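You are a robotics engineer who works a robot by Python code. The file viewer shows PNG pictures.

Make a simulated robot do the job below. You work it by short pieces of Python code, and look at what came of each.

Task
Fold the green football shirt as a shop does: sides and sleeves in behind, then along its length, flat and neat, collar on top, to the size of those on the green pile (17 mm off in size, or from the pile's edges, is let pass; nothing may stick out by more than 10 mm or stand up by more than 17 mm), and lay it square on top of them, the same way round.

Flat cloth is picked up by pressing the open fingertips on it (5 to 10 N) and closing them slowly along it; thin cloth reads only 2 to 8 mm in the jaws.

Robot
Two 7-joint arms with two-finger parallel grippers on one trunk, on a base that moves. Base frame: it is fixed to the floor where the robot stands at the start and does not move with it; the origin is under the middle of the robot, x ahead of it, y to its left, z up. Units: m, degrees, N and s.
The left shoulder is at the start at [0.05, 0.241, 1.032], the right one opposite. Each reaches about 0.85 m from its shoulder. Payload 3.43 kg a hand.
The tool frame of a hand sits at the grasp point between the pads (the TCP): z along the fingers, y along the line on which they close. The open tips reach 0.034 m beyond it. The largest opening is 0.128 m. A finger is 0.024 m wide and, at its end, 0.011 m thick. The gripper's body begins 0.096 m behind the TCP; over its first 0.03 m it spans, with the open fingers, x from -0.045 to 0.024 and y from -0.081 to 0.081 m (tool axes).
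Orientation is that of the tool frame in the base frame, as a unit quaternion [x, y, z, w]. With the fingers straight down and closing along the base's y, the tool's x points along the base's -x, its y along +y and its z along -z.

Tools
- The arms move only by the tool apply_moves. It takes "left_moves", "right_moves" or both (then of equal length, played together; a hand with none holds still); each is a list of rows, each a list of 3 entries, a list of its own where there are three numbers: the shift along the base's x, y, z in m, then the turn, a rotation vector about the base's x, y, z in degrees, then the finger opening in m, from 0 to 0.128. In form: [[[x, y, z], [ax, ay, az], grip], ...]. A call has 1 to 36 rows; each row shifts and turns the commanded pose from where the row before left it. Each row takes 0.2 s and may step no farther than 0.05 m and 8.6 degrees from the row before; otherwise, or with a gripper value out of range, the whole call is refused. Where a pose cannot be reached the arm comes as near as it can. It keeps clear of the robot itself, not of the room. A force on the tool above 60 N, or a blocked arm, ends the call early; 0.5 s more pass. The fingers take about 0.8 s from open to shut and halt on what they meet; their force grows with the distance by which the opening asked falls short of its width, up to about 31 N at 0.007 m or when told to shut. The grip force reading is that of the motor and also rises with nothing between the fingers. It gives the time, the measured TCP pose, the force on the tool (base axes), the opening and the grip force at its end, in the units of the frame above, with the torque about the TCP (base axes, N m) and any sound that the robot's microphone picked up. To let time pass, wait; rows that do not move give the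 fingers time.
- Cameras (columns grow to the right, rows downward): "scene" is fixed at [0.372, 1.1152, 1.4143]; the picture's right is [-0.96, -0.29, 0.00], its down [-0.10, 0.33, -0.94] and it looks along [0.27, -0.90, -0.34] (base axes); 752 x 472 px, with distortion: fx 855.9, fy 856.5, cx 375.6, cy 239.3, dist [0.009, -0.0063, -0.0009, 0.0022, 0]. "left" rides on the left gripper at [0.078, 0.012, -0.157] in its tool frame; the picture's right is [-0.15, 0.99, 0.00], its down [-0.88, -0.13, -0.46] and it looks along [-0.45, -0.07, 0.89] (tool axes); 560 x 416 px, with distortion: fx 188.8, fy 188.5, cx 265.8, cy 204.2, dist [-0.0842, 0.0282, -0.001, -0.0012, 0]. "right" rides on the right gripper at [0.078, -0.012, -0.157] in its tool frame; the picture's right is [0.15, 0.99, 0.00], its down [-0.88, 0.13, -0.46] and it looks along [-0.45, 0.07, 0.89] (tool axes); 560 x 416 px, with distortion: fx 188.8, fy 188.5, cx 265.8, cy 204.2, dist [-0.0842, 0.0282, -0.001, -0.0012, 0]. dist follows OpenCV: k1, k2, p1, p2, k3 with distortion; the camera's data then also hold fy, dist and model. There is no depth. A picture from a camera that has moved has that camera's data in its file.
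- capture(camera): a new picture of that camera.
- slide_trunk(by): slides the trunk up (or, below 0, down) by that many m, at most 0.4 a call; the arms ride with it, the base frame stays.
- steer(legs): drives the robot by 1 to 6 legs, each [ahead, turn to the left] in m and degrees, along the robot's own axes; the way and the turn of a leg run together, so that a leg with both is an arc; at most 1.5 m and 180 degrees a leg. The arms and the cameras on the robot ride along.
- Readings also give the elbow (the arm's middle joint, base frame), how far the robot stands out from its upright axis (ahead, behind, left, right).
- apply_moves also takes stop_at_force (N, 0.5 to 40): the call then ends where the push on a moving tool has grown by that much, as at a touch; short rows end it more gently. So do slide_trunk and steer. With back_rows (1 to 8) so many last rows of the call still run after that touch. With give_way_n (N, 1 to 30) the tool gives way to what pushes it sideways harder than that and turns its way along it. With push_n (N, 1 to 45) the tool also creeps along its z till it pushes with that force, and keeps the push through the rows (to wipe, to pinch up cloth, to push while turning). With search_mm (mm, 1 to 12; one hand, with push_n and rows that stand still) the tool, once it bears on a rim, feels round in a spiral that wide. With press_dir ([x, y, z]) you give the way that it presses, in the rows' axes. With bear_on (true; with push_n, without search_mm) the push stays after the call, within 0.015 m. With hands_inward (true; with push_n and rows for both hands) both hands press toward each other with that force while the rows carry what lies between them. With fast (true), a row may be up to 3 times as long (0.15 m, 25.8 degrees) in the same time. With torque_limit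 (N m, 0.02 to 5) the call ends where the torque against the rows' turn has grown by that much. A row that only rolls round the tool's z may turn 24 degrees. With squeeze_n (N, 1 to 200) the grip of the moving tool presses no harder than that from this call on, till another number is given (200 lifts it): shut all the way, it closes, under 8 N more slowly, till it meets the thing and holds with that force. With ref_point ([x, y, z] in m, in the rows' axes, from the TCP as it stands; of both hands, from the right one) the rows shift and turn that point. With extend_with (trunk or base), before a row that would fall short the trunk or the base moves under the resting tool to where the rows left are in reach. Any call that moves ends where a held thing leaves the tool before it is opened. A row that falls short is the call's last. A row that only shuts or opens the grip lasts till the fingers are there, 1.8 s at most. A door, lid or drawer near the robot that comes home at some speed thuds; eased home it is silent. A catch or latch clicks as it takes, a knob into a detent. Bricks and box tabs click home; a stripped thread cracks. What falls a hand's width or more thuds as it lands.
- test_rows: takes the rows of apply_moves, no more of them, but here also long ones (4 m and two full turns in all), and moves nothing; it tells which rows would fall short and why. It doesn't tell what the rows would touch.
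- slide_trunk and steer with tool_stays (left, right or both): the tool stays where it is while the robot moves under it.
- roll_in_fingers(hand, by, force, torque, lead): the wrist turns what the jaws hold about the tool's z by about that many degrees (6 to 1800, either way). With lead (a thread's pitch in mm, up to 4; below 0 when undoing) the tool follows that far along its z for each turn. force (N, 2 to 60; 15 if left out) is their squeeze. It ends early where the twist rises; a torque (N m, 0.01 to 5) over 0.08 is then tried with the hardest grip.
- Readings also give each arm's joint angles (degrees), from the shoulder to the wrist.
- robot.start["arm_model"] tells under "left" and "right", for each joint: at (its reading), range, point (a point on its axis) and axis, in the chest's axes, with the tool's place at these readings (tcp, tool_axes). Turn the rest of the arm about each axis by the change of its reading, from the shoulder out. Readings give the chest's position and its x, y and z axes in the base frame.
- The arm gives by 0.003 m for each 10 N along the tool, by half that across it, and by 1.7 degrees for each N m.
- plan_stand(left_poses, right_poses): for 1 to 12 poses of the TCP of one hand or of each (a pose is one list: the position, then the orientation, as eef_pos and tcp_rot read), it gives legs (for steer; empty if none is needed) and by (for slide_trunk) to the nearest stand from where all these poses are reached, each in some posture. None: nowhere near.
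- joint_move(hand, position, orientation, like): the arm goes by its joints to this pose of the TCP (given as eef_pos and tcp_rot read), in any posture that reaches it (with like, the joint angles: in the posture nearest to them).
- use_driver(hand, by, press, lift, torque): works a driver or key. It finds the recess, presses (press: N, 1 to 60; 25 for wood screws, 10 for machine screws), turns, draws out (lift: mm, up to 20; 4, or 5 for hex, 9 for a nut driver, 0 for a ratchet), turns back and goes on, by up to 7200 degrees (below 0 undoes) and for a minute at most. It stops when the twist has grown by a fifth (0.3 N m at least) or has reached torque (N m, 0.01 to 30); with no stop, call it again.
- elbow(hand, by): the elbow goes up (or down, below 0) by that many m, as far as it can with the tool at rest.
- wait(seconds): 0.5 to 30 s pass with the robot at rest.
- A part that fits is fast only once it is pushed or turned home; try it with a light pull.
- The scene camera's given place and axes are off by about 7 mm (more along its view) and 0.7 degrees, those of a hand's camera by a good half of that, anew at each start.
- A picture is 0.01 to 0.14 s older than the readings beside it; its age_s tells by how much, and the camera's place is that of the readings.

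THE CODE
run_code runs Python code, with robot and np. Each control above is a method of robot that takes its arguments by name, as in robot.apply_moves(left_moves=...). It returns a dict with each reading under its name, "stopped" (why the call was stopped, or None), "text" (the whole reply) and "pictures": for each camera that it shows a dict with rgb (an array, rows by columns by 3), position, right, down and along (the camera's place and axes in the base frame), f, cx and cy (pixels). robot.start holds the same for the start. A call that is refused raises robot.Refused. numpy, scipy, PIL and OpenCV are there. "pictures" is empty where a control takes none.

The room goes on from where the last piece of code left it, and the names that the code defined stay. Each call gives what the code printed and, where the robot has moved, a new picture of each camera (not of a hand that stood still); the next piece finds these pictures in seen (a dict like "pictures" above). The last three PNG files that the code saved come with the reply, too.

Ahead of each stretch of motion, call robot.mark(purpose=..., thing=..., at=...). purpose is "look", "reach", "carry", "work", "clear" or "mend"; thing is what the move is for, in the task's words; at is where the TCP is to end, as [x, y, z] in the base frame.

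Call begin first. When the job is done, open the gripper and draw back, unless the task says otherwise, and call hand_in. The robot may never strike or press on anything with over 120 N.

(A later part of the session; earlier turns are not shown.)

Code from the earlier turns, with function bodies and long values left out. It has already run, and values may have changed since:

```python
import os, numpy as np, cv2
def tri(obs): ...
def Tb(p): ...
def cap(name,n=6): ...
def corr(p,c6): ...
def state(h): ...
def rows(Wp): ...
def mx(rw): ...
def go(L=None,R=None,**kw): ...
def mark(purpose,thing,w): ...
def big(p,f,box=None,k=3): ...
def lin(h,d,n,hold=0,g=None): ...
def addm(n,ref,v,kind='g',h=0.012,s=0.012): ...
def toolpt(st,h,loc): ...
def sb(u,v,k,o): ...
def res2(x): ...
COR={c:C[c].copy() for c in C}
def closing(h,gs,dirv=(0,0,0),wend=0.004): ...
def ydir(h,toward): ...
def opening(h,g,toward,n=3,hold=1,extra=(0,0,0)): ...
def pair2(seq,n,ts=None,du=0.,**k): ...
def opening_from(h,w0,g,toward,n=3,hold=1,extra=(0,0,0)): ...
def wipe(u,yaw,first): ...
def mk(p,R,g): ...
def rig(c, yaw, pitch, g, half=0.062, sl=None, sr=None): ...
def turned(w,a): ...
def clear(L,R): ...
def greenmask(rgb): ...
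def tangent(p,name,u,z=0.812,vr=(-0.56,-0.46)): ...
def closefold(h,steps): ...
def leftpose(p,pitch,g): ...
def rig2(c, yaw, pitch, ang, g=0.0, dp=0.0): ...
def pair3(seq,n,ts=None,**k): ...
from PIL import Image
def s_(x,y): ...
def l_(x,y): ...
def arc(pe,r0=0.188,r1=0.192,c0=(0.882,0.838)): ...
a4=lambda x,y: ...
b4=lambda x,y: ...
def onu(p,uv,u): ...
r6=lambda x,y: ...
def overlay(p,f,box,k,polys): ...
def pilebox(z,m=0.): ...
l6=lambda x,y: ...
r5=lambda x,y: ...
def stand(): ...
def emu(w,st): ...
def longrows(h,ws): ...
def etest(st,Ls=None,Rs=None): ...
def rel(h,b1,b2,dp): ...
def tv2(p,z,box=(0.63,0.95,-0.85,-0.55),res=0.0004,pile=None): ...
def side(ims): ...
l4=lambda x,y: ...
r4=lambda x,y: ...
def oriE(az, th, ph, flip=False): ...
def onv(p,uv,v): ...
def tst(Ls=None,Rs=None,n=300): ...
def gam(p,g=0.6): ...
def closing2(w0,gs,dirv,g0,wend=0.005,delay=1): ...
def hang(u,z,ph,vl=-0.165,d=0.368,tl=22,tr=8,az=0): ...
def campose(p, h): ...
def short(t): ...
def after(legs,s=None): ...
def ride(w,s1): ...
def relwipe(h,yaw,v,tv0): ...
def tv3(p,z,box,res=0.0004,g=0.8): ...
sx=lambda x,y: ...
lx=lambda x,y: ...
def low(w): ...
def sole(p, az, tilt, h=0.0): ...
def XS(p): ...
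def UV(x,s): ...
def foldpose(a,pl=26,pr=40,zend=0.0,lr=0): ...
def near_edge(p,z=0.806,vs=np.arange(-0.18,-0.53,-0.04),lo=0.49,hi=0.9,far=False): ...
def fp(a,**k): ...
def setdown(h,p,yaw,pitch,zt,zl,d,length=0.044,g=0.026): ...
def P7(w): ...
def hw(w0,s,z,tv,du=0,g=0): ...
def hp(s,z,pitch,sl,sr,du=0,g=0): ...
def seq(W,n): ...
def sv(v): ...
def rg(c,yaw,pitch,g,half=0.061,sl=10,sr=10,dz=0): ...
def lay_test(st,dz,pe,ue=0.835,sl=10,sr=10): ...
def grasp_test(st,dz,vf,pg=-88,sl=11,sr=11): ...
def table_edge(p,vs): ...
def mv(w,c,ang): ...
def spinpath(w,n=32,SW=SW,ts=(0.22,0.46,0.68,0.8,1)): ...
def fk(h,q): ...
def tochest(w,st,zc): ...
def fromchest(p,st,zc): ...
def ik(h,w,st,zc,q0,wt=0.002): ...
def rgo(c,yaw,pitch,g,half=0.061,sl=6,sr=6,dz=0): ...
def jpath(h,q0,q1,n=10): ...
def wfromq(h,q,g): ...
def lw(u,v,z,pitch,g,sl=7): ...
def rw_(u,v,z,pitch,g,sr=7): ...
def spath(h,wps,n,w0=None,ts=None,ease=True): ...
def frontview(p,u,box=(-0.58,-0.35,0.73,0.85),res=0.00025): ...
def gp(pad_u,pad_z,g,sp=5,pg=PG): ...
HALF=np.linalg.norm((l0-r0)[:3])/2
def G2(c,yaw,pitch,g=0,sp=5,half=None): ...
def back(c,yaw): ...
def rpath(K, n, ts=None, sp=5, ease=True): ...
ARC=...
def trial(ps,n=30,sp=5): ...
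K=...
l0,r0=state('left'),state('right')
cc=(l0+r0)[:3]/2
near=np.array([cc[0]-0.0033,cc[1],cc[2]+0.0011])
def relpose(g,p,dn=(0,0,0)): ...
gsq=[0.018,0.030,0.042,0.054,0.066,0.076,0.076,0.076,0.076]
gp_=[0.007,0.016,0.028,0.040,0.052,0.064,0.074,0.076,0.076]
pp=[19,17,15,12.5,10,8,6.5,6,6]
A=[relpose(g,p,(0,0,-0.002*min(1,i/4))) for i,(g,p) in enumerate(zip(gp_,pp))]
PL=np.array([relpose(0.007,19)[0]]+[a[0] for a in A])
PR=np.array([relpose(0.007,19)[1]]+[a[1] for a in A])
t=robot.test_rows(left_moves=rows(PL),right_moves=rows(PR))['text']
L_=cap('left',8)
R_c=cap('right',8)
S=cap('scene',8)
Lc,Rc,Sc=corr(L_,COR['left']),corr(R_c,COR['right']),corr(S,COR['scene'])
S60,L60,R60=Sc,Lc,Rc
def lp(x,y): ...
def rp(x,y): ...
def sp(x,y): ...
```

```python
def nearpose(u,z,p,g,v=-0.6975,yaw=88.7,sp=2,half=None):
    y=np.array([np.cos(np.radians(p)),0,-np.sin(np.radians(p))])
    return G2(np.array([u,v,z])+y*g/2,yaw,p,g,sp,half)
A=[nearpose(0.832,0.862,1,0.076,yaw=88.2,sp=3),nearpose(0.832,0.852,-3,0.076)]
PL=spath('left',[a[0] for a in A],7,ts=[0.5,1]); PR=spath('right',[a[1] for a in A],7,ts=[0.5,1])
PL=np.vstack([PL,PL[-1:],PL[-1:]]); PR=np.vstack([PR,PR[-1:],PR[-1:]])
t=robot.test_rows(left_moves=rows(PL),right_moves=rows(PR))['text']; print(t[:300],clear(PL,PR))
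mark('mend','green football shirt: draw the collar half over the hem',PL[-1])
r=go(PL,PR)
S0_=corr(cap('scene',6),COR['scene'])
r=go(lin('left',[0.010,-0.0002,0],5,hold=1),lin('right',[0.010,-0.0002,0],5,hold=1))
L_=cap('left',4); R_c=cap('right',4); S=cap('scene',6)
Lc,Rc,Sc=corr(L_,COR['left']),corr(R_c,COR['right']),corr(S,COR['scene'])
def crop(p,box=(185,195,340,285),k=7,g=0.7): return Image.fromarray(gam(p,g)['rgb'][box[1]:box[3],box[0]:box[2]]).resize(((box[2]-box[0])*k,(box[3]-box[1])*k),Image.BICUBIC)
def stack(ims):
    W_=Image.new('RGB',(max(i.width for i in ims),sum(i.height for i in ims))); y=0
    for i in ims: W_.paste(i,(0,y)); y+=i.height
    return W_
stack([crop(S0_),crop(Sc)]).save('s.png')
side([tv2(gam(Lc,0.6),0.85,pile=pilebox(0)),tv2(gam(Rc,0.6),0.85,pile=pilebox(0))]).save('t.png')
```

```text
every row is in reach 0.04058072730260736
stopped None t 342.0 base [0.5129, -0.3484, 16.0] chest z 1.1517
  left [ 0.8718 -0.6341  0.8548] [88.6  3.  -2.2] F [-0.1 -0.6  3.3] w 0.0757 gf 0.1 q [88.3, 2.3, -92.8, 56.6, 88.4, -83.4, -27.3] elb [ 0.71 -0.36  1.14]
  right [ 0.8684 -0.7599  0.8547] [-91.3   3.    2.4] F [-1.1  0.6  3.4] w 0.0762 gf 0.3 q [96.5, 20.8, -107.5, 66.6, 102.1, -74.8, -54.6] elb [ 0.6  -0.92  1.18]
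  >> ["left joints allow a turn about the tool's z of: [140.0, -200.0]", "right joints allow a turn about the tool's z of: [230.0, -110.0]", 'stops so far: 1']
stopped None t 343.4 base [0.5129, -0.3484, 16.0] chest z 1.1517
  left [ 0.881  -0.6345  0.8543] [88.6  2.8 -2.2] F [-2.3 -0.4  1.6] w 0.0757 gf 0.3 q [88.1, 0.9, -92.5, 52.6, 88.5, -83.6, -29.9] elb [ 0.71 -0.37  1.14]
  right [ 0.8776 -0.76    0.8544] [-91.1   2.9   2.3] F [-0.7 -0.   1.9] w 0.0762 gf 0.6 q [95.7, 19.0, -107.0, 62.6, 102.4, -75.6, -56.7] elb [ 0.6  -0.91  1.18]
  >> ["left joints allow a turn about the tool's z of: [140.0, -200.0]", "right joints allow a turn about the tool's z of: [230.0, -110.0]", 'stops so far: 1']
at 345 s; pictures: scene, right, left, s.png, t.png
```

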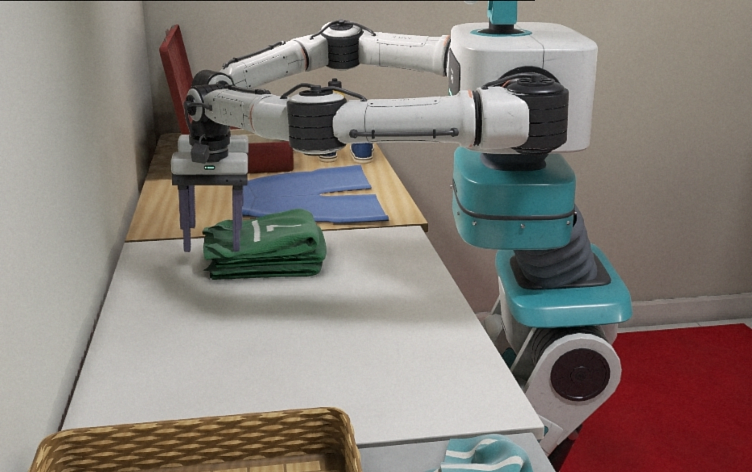

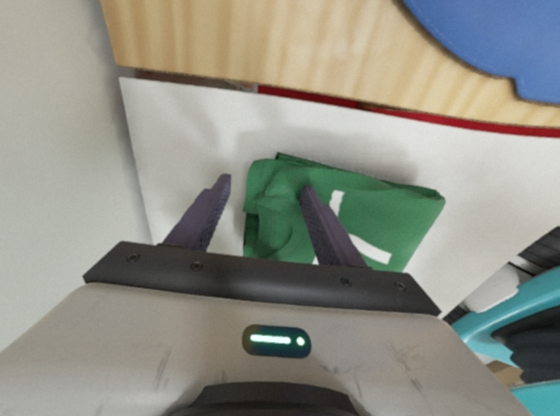

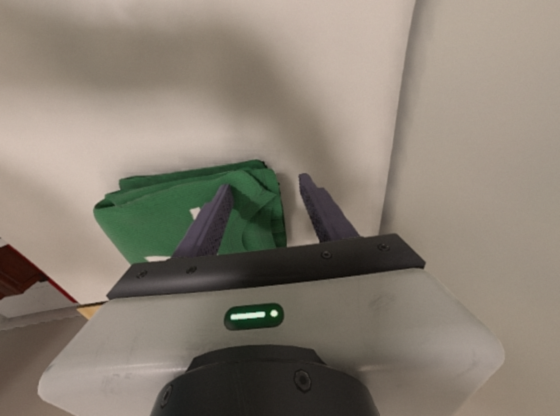

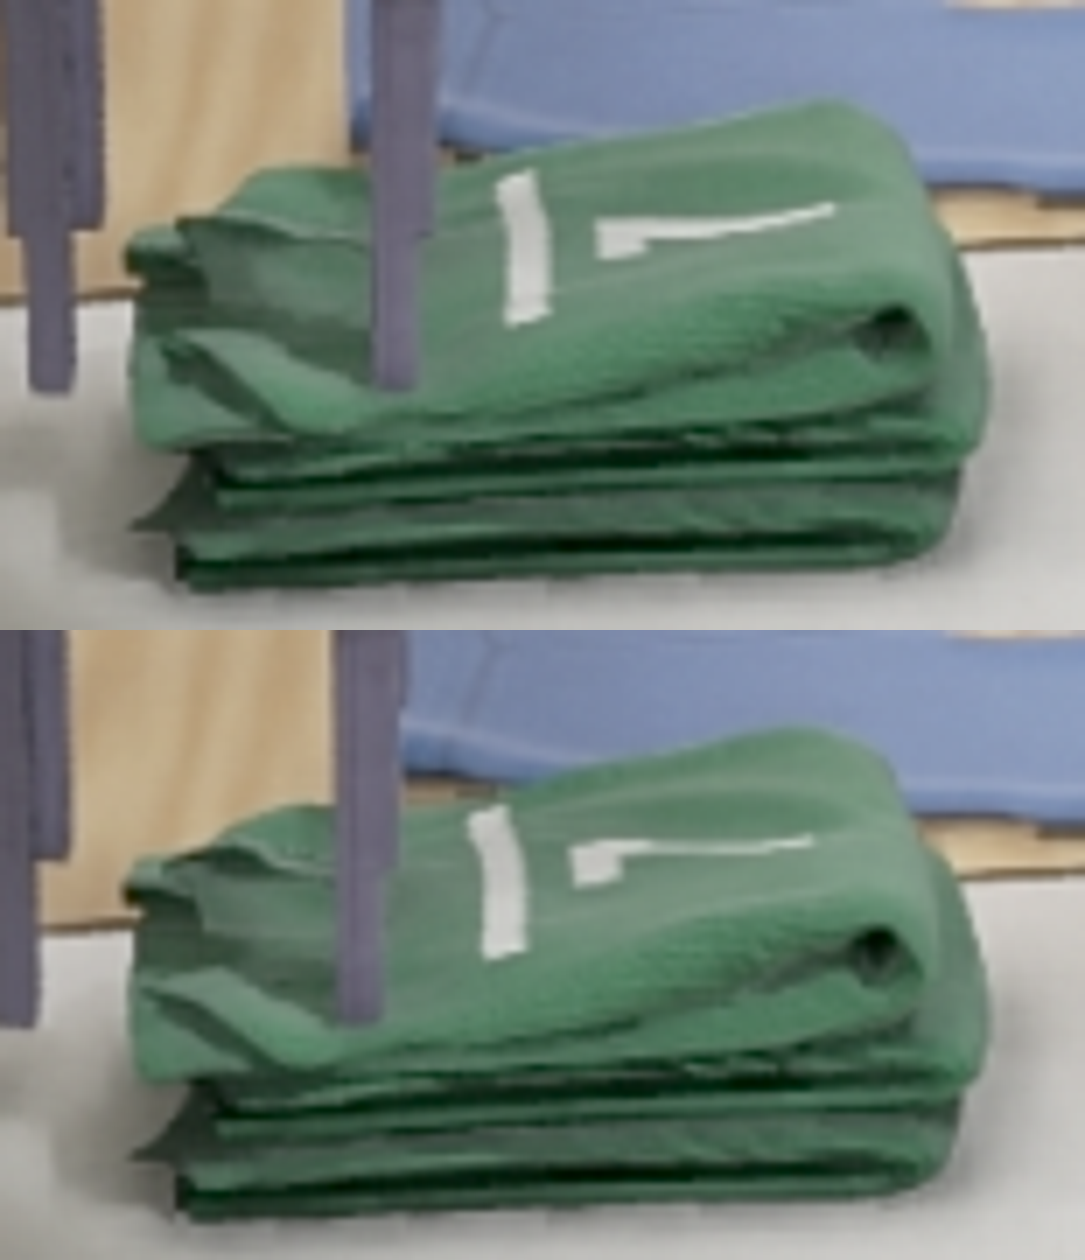

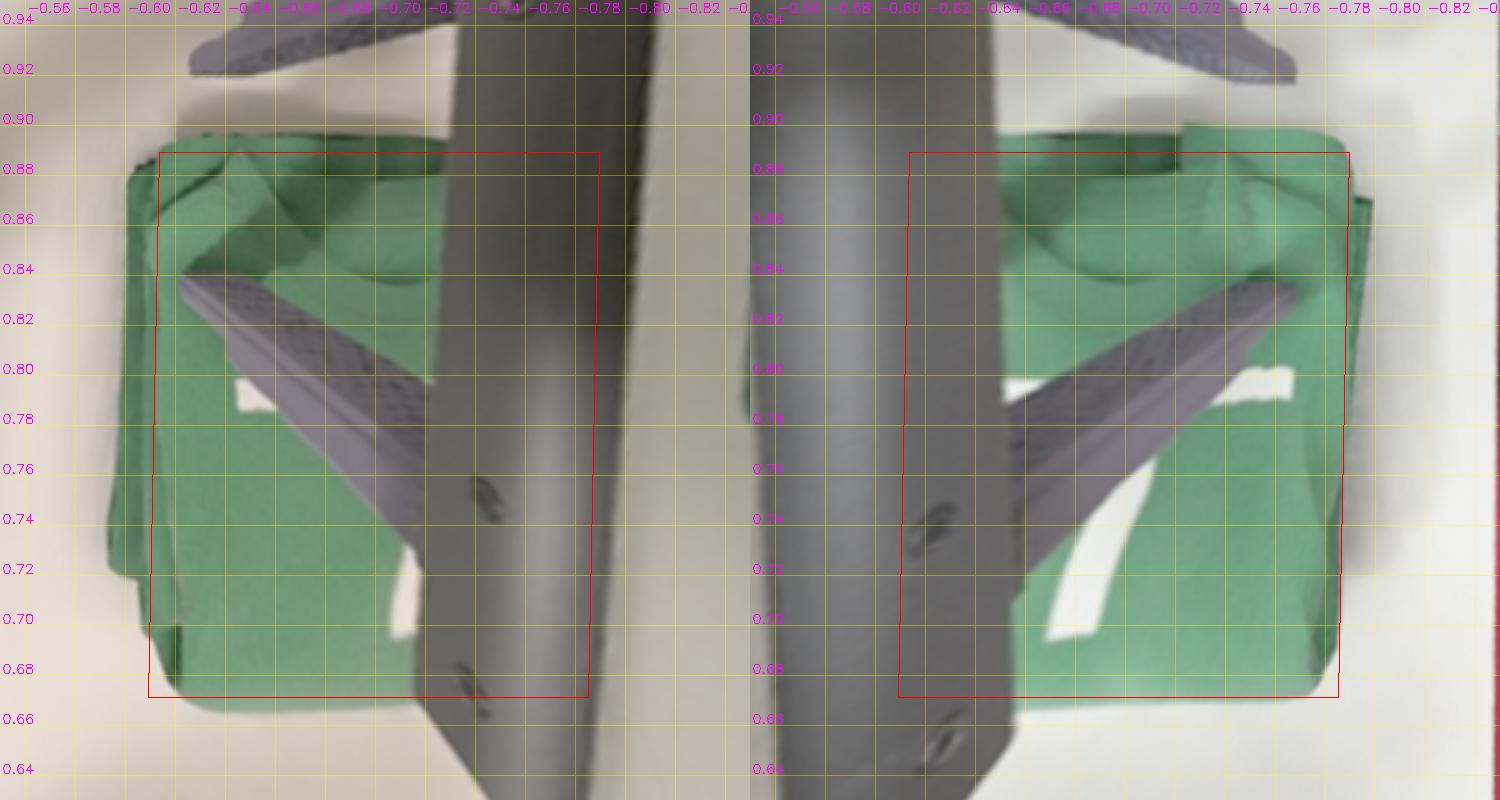

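```python
mark('mend','green football shirt: draw the collar half over the hem',state('left')+np.array([0.014,0,0,0,0,0,0]))
r=go(lin('left',[0.014,-0.0003,0],7,hold=1),lin('right',[0.014,-0.0003,0],7,hold=1))
S0_=Sc
L_=cap('left',4); R_c=cap('right',4); S=cap('scene',6)
Lc,Rc,Sc=corr(L_,COR['left']),corr(R_c,COR['right']),corr(S,COR['scene'])
stack([crop(S0_),crop(Sc)]).save('s.png')
side([tv2(gam(Lc,0.6),0.85,pile=pilebox(0)),tv2(gam(Rc,0.6),0.85,pile=pilebox(0))]).save('t.png')
```

```text
stopped None t 346.5 base [0.5129, -0.3484, 16.0] chest z 1.1517
  left [ 0.8952 -0.6349  0.8543] [88.6  3.  -2.2] F [-3.1  0.5  1.4] w 0.0757 gf 0.1 q [87.8, -1.3, -92.1, 46.6, 88.5, -83.7, -33.8] elb [ 0.7  -0.38  1.14]
  right [ 0.8913 -0.7609  0.8544] [-91.3   2.9   2.3] F [-2.3  2.2  0.6] w 0.0762 gf 1.0 q [94.7, 16.5, -106.2, 56.9, 102.7, -76.5, -59.7] elb [ 0.61 -0.9   1.17]
  >> ["left joints allow a turn about the tool's z of: [130.0, -200.0]", "right joints allow a turn about the tool's z of: [240.0, -110.0]", 'stops so far: 1']
at 348 s; pictures: scene, right, left, s.png, t.png
```

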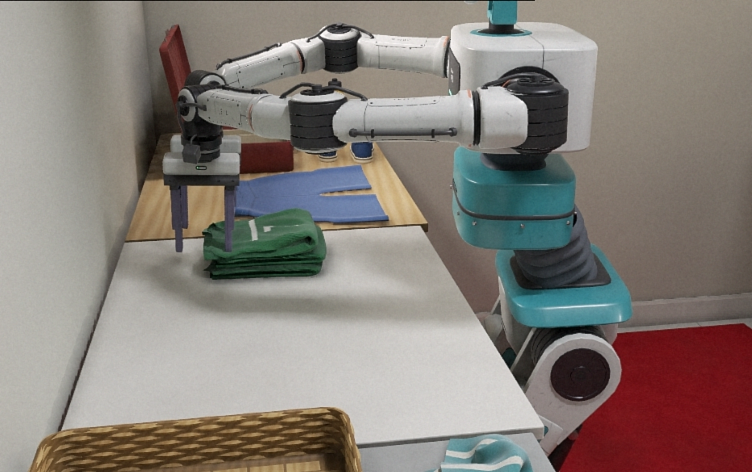

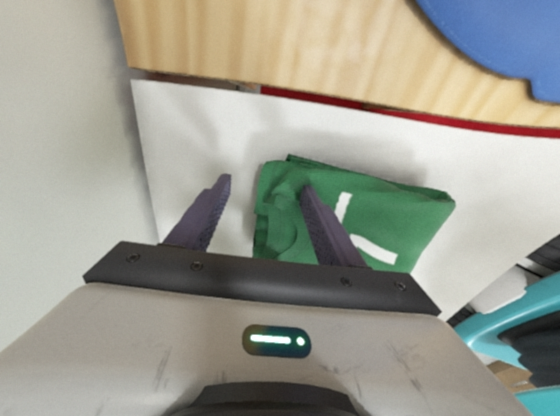

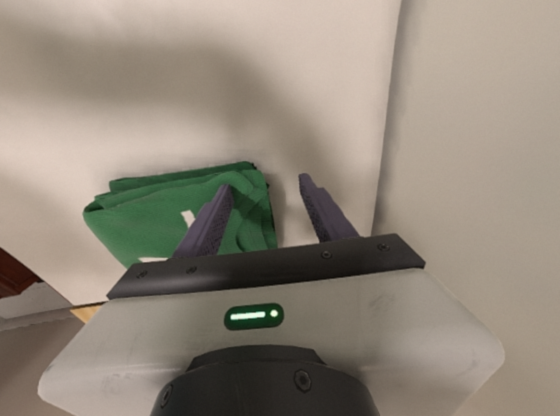

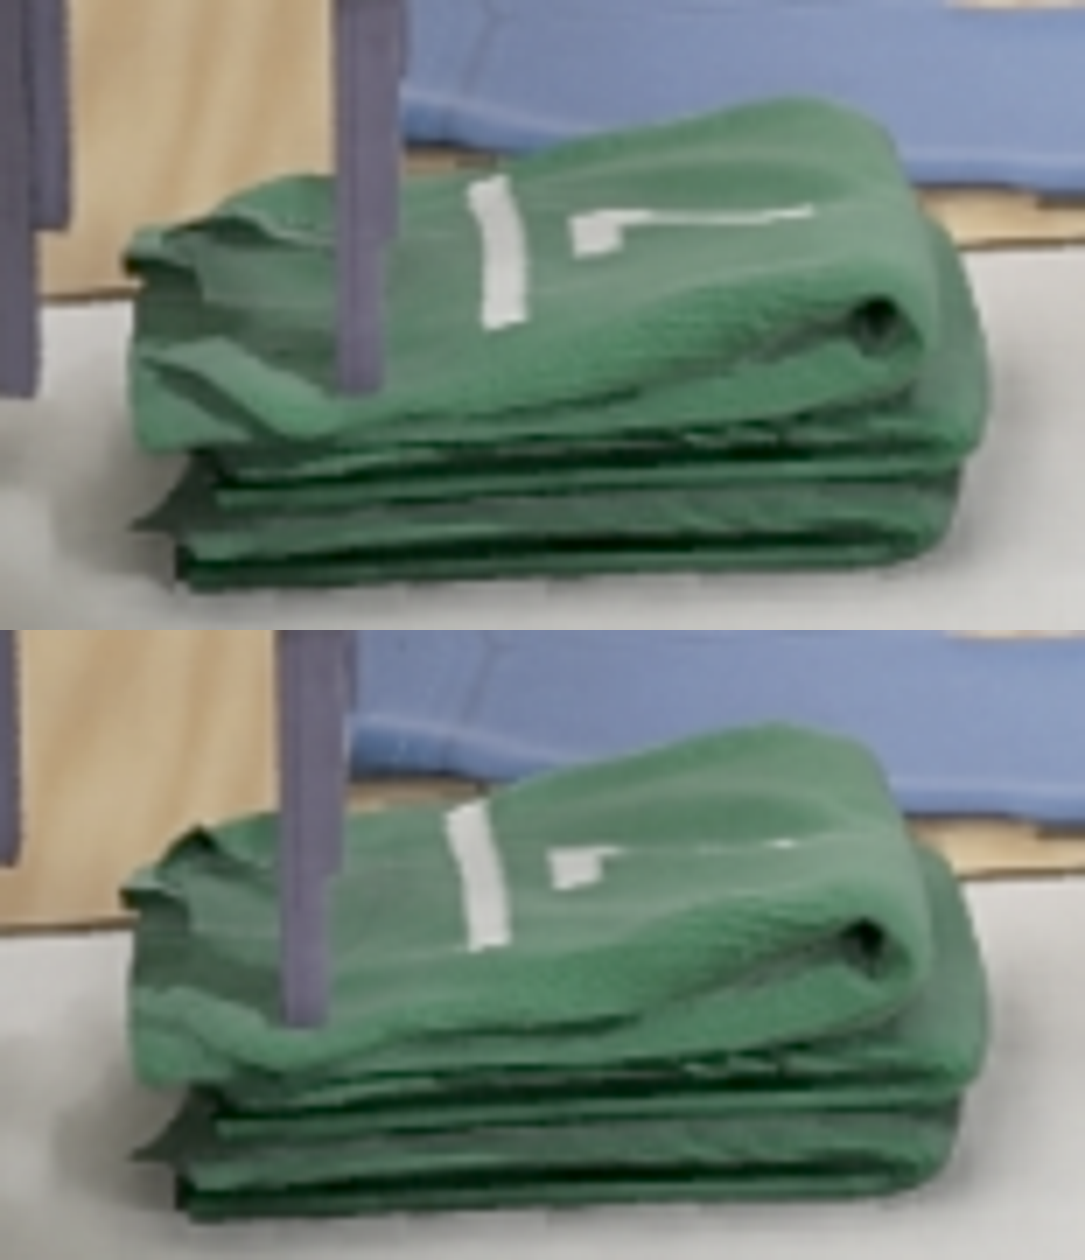

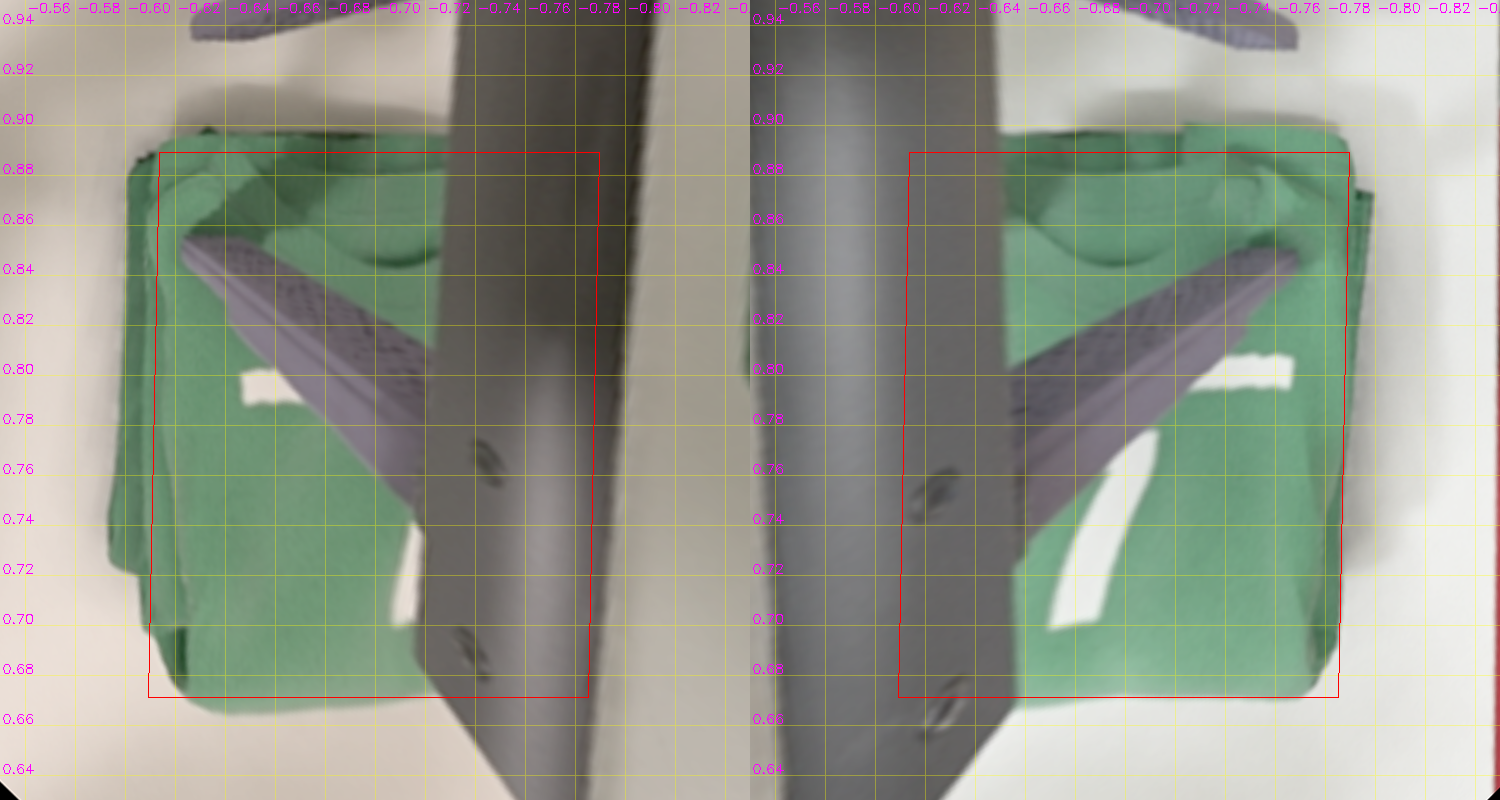

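```python
L_=cap('left',10); R_c=cap('right',10); S=cap('scene',10)
Lc,Rc,Sc=corr(L_,COR['left']),corr(R_c,COR['right']),corr(S,COR['scene'])
def enh(p,box,k,lo=None):
    a=p['rgb'][box[1]:box[3],box[0]:box[2]].astype(np.float32); g=(a[...,1]-a[...,0])/(a[...,1]+a[...,0]+1)>0.1
    hi=np.percentile(a[...,1][g],99.5); l=np.percentile(a[...,1][g],0.5)*0.8
    b=np.clip((a-l*a/np.maximum(a[...,1:2],1))/(hi-l)*235,0,255).astype(np.uint8)
    return Image.fromarray(b).resize(((box[2]-box[0])*k,(box[3]-box[1])*k),Image.BICUBIC)
side([enh(L_,(195,150,295,255),9),enh(R_c,(240,150,340,265),9)]).save('h.png')
enh(S,(195,200,335,285),10).save('s.png')
```

```text
at 353 s; pictures: h.png, s.png
```

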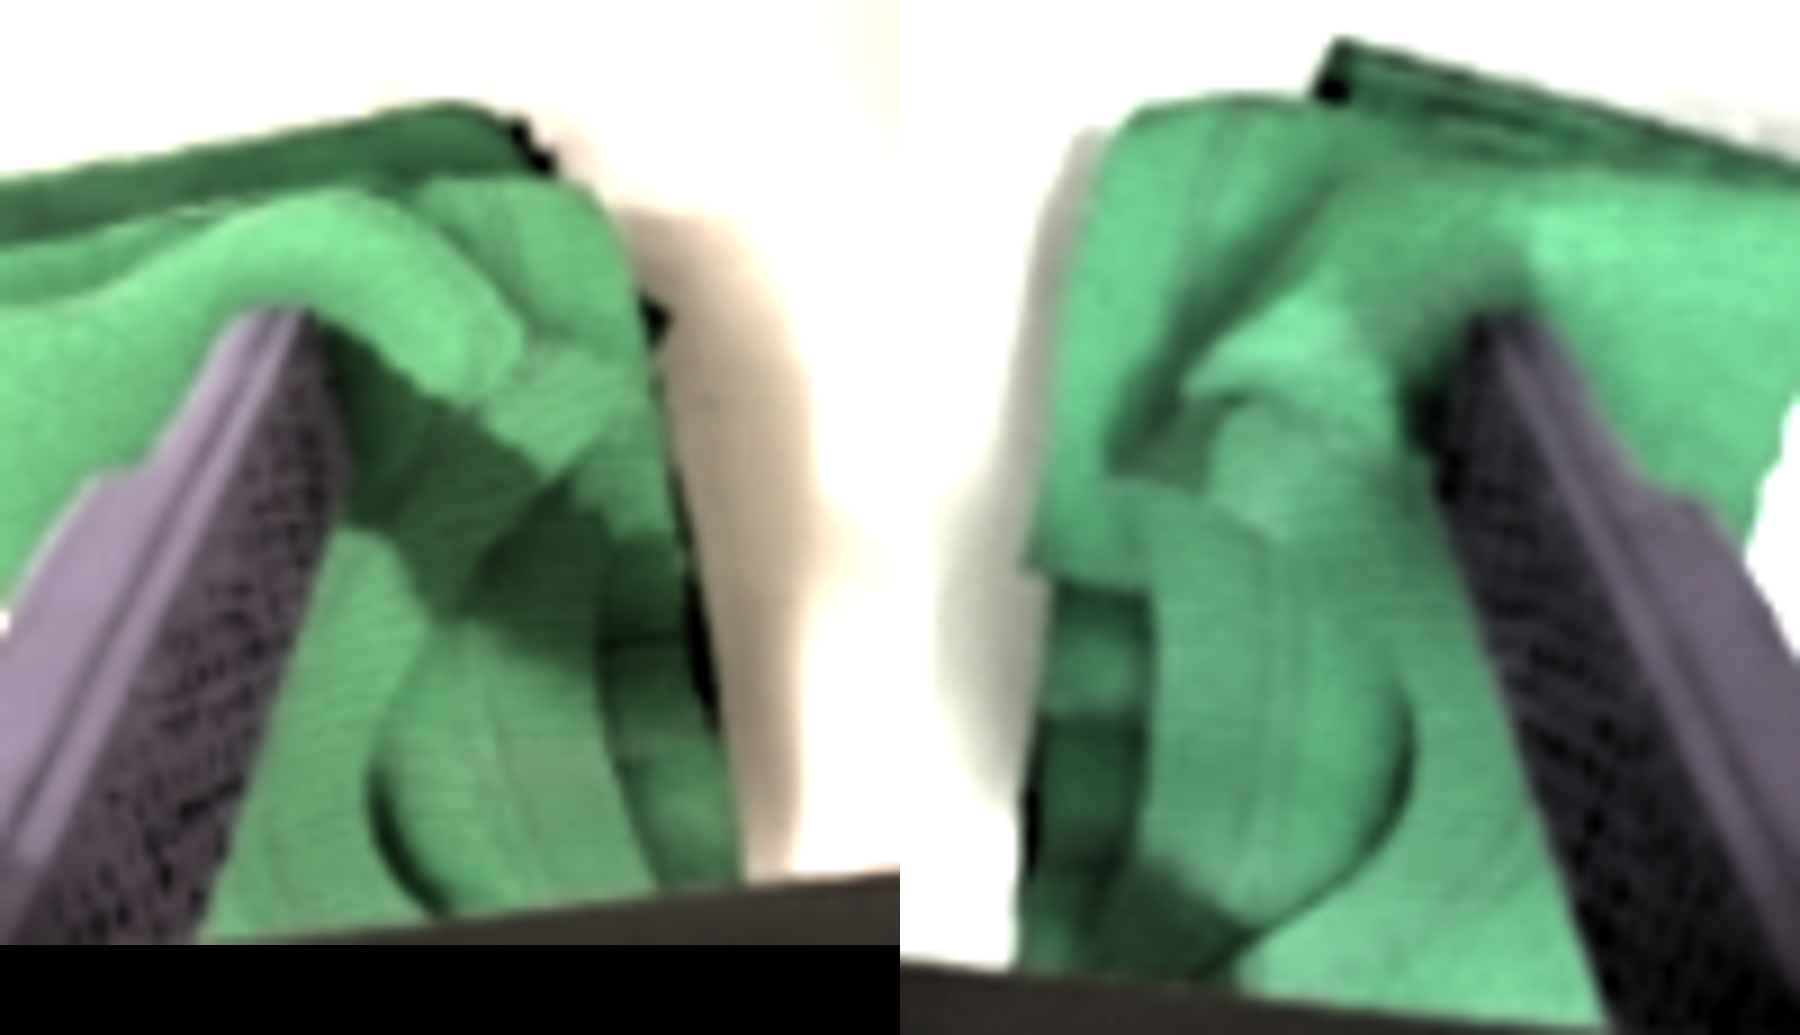

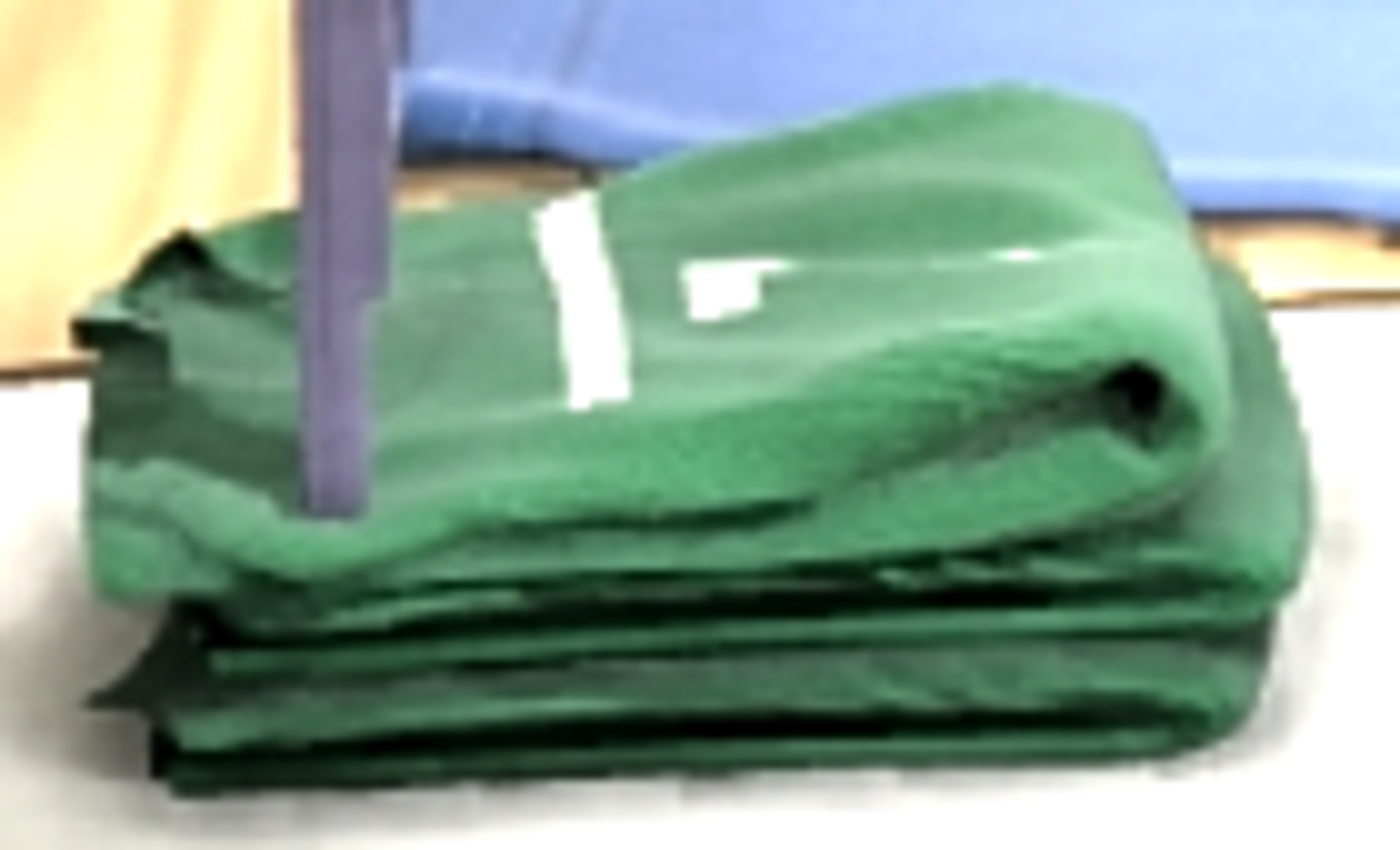

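```python
l0,r0=state('left'),state('right')
l1=l0.copy(); l1[2]+=0.022; r1=r0.copy(); r1[2]+=0.022
l2=l1.copy(); l2[:3]=[0.83,-0.615,0.92]; l2[6]=0.06
l3=np.array([0.71,-0.615,0.935,88.7,8,-6,0.05])
r2=r1.copy(); r2[:3]=[0.885,-0.745,0.89]; r2[6]=0.06
r3=np.array([0.872,-0.698,0.885,-91.3,6,0,0.045])
PL=spath('left',[l1,l2,l3],15,ts=[0.25,0.6,1]); PR=spath('right',[r1,r2,r3],15,ts=[0.25,0.6,1])
t=robot.test_rows(left_moves=rows(PL),right_moves=rows(PR))['text']; print(t[:300],clear(PL,PR))
if t.startswith('every'):
    mark('mend','green football shirt: draw the collar half over the hem',PR[-1])
    r=go(PL,PR)
    S0_=Sc
    L_=cap('left',6); R_c=cap('right',6); S=cap('scene',6)
    Lc,Rc,Sc=corr(L_,COR['left']),corr(R_c,COR['right']),corr(S,COR['scene'])
    stack([crop(S60),crop(Sc)]).save('s.png')
    side([tv2(gam(Lc,0.6),0.857,pile=pilebox(0)),tv2(gam(Rc,0.6),0.857,pile=pilebox(0))]).save('t.png')
```

```text
every row is in reach 0.036882628619632575
stopped None t 356.5 base [0.5129, -0.3484, 16.0] chest z 1.1518
  left [ 0.7099 -0.6152  0.9347] [88.9  8.1 -5.9] F [-0.5  0.2  0.4] w 0.0497 gf 0.0 q [97.1, 16.0, -88.1, 107.5, 88.6, -87.4, 10.1] elb [ 0.71 -0.29  1.19]
  right [ 0.8724 -0.6972  0.8844] [-91.2   5.8  -0.3] F [-0.8 -0.4  0.2] w 0.0471 gf 0.0 q [99.6, 13.3, -106.4, 68.0, 99.8, -76.5, -45.2] elb [ 0.61 -0.88  1.2 ]
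  >> ["left joints allow a turn about the tool's z of: [180.0, -160.0]", "right joints allow a turn about the tool's z of: [220.0, -120.0]", 'stops so far: 1']
at 357 s; pictures: scene, right, left, s.png, t.png
```

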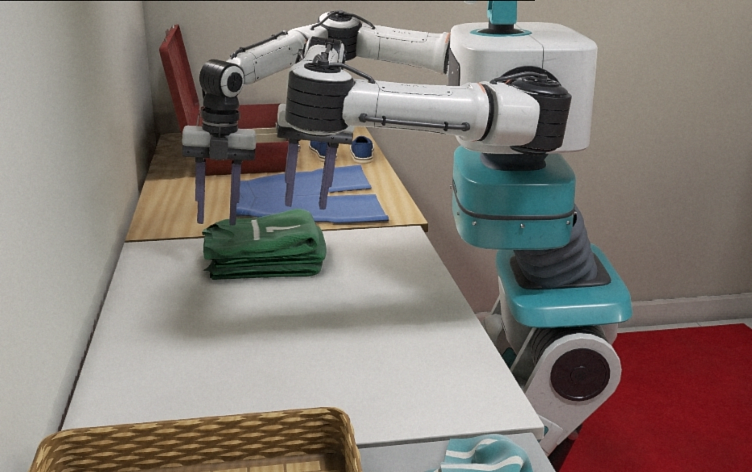

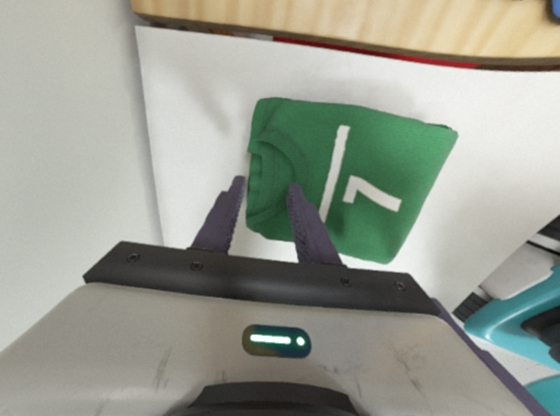

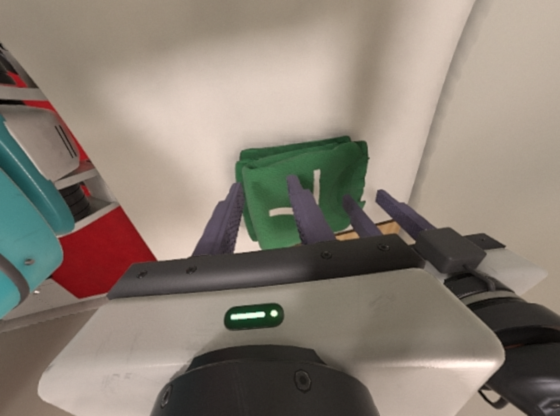

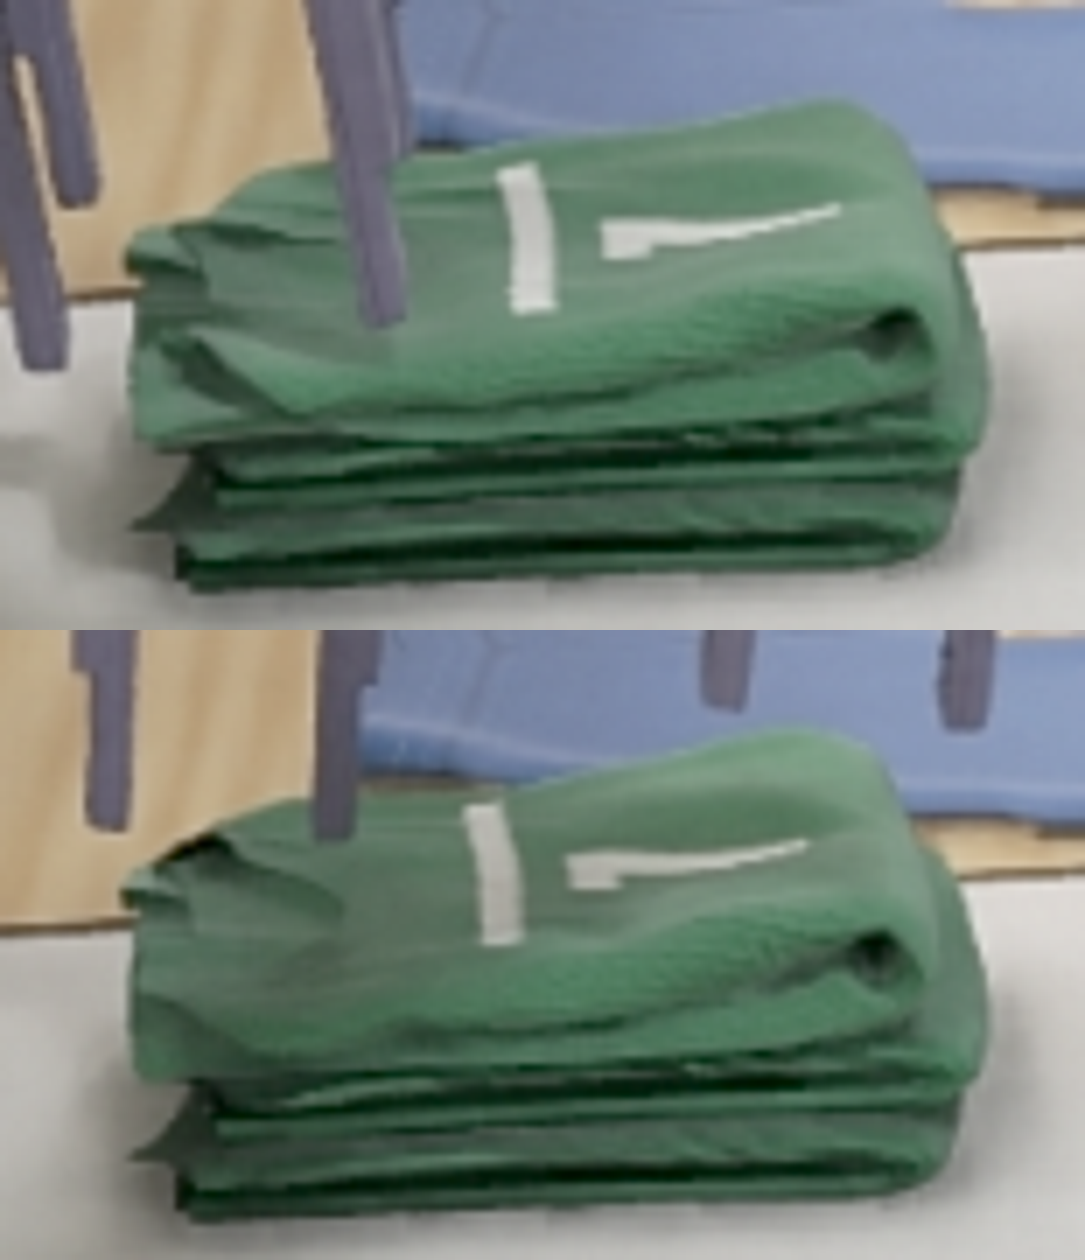

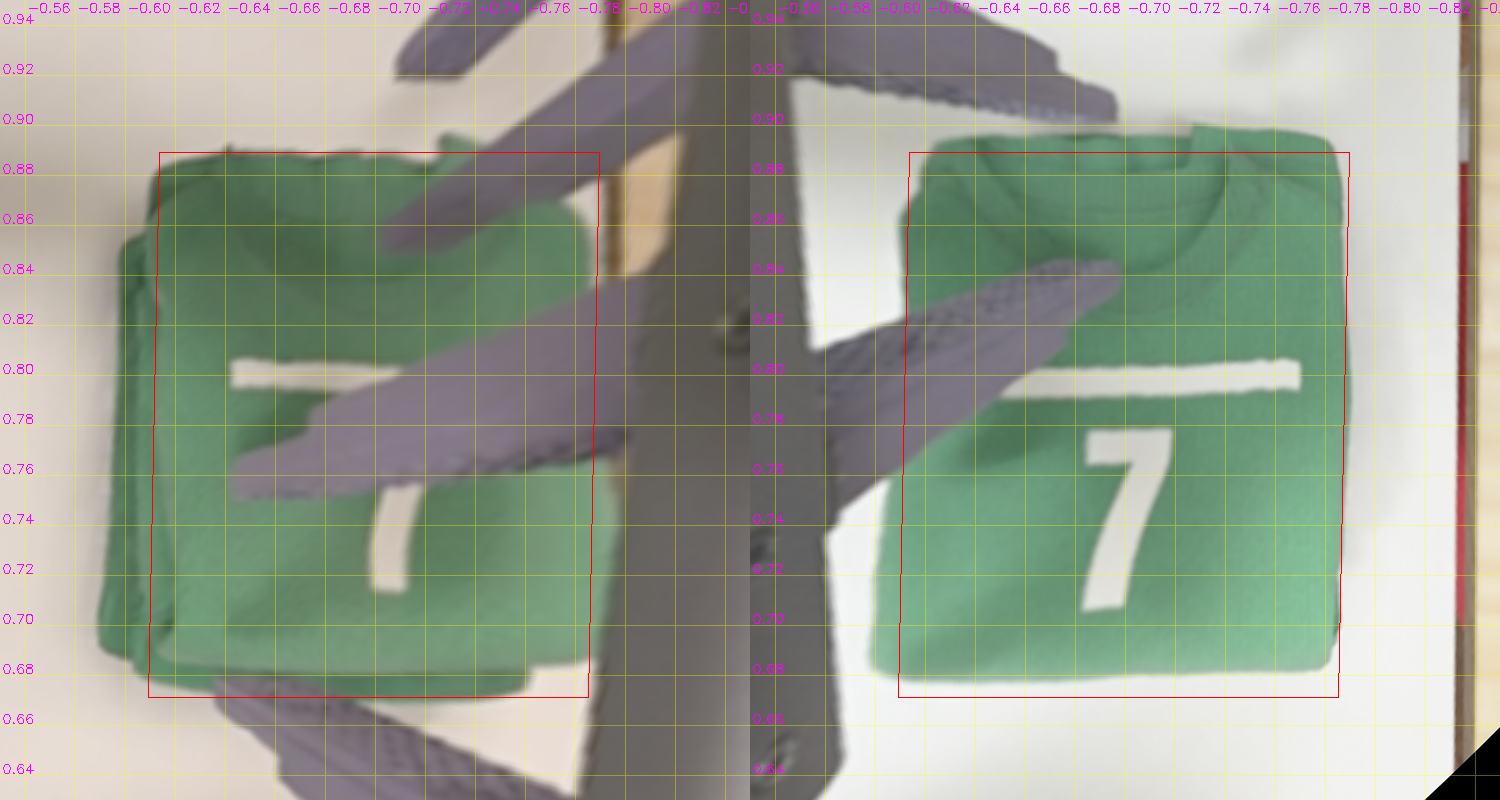

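```python
r0=state('right'); a=np.array([0.8785,-0.694,0.866,-91.3,6,0,0.047]); b=a.copy(); b[2]=0.8505
PR=spath('right',[a,b],7)
mark('mend','green football shirt: draw the collar half over the hem',b)
r=go(None,np.vstack([PR,PR[-1:],PR[-1:]]))
R_c=cap('right',4); S=cap('scene',4); Rc,Sc=corr(R_c,COR['right']),corr(S,COR['scene'])
crop(Sc).save('s.png'); tv2(gam(Rc,0.6),0.852,pile=pilebox(0)).save('t.png')
```

```text
stopped None t 358.4 base [0.5129, -0.3484, 16.0] chest z 1.1535
  left [ 0.7098 -0.6152  0.9346] [88.8  8.1 -5.9] F [-0.3  0.   0.6] w 0.0497 gf 0.1 q [96.9, 16.0, -88.3, 107.5, 88.4, -87.3, 10.1] elb [ 0.71 -0.29  1.19]
  right [ 0.8788 -0.6942  0.8519] [-91.3   6.4   0.2] F [-1.2 -0.6  5.7] w 0.0471 gf 0.1 q [96.3, 12.1, -108.0, 65.9, 98.4, -72.7, -45.7] elb [ 0.62 -0.88  1.18]
  >> ["right joints allow a turn about the tool's z of: [220.0, -120.0]", 'stops so far: 1']
at 358 s; pictures: scene, right, s.png, t.png
```

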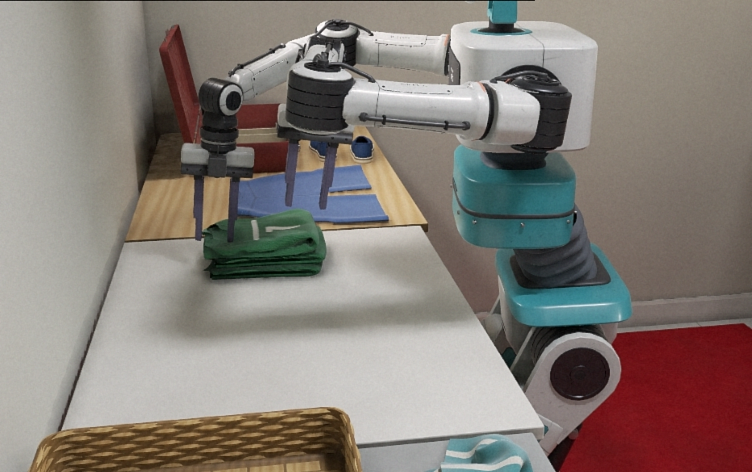

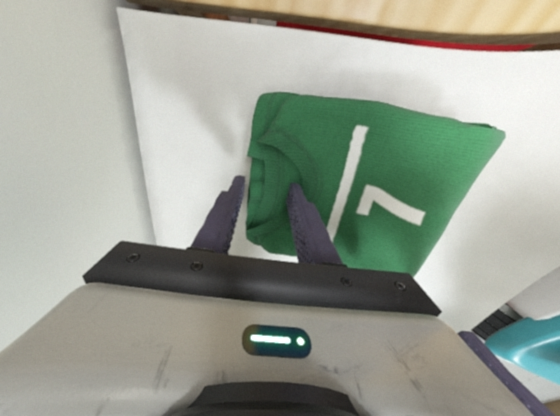

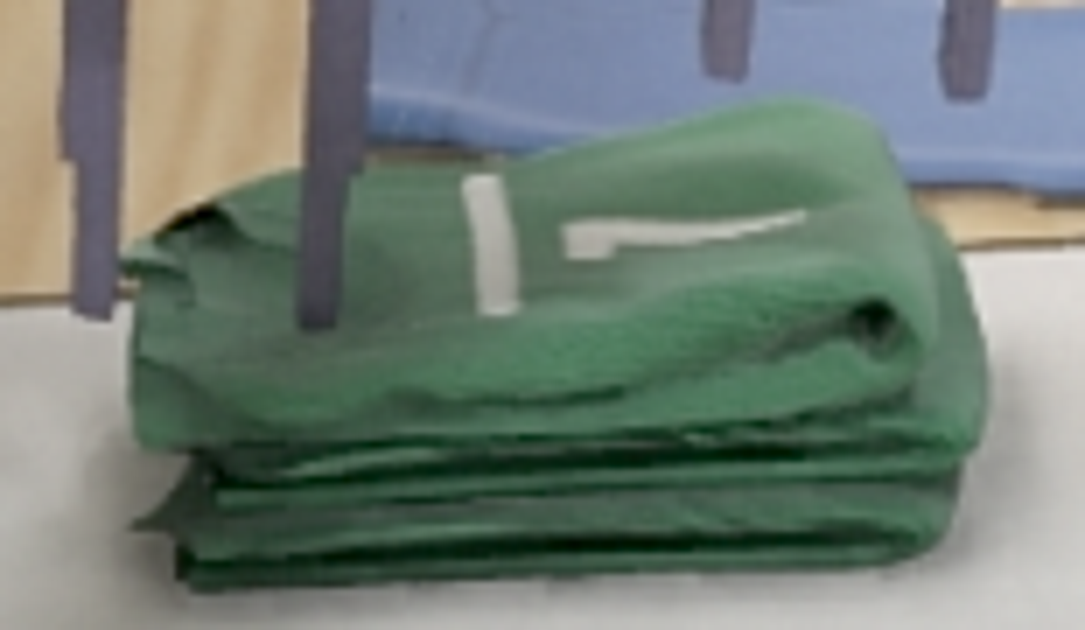

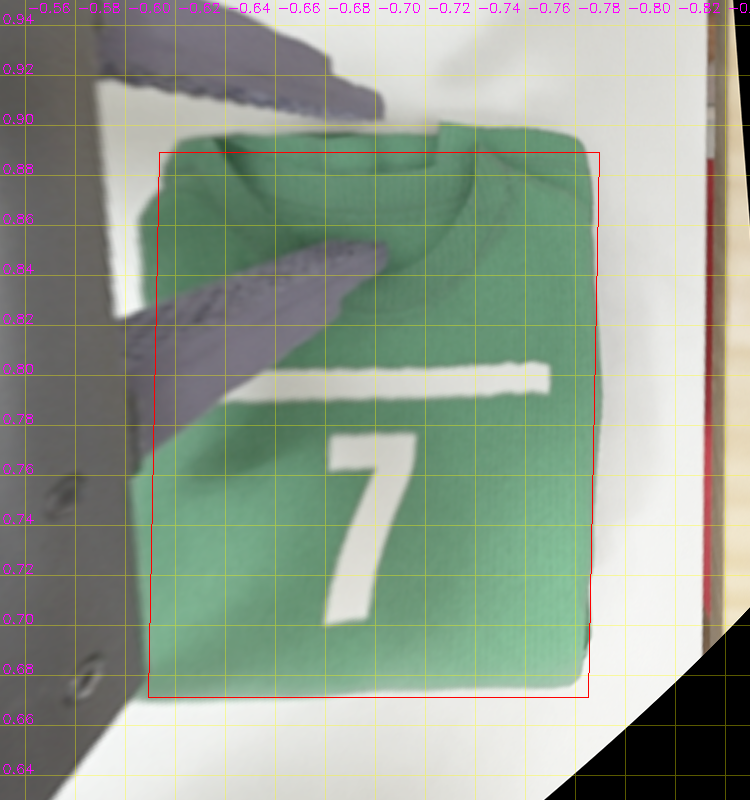

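```python
mark('mend','green football shirt: draw the collar half over the hem',state('right')+np.array([0.01,0,0,0,0,0,0]))
P=lin('right',[0.010,-0.0002,0],5,hold=1); P[1:,2]+=0.0005
r=go(None,P)
S0_=Sc; R0_=Rc
R_c=cap('right',4); S=cap('scene',4); Rc,Sc=corr(R_c,COR['right']),corr(S,COR['scene'])
stack([crop(S0_),crop(Sc)]).save('s.png'); side([tv2(gam(R0_,0.6),0.852,pile=pilebox(0)),tv2(gam(Rc,0.6),0.852,pile=pilebox(0))]).save('t.png')
```

```text
stopped None t 359.9 base [0.5129, -0.3484, 16.0] chest z 1.1534
  left [ 0.7099 -0.6151  0.9347] [88.9  8.1 -5.9] F [-0.3  0.1  0.5] w 0.0497 gf 0.0 q [96.9, 16.0, -88.3, 107.5, 88.4, -87.3, 10.1] elb [ 0.71 -0.29  1.19]
  right [ 0.8882 -0.6945  0.8517] [-91.3   6.3   0.1] F [-3.4 -0.5  3. ] w 0.0473 gf 0.4 q [95.5, 10.5, -107.5, 62.1, 98.7, -73.3, -47.8] elb [ 0.62 -0.87  1.18]
  >> ["right joints allow a turn about the tool's z of: [220.0, -120.0]", 'stops so far: 1']
at 360 s; pictures: scene, right, s.png, t.png
```

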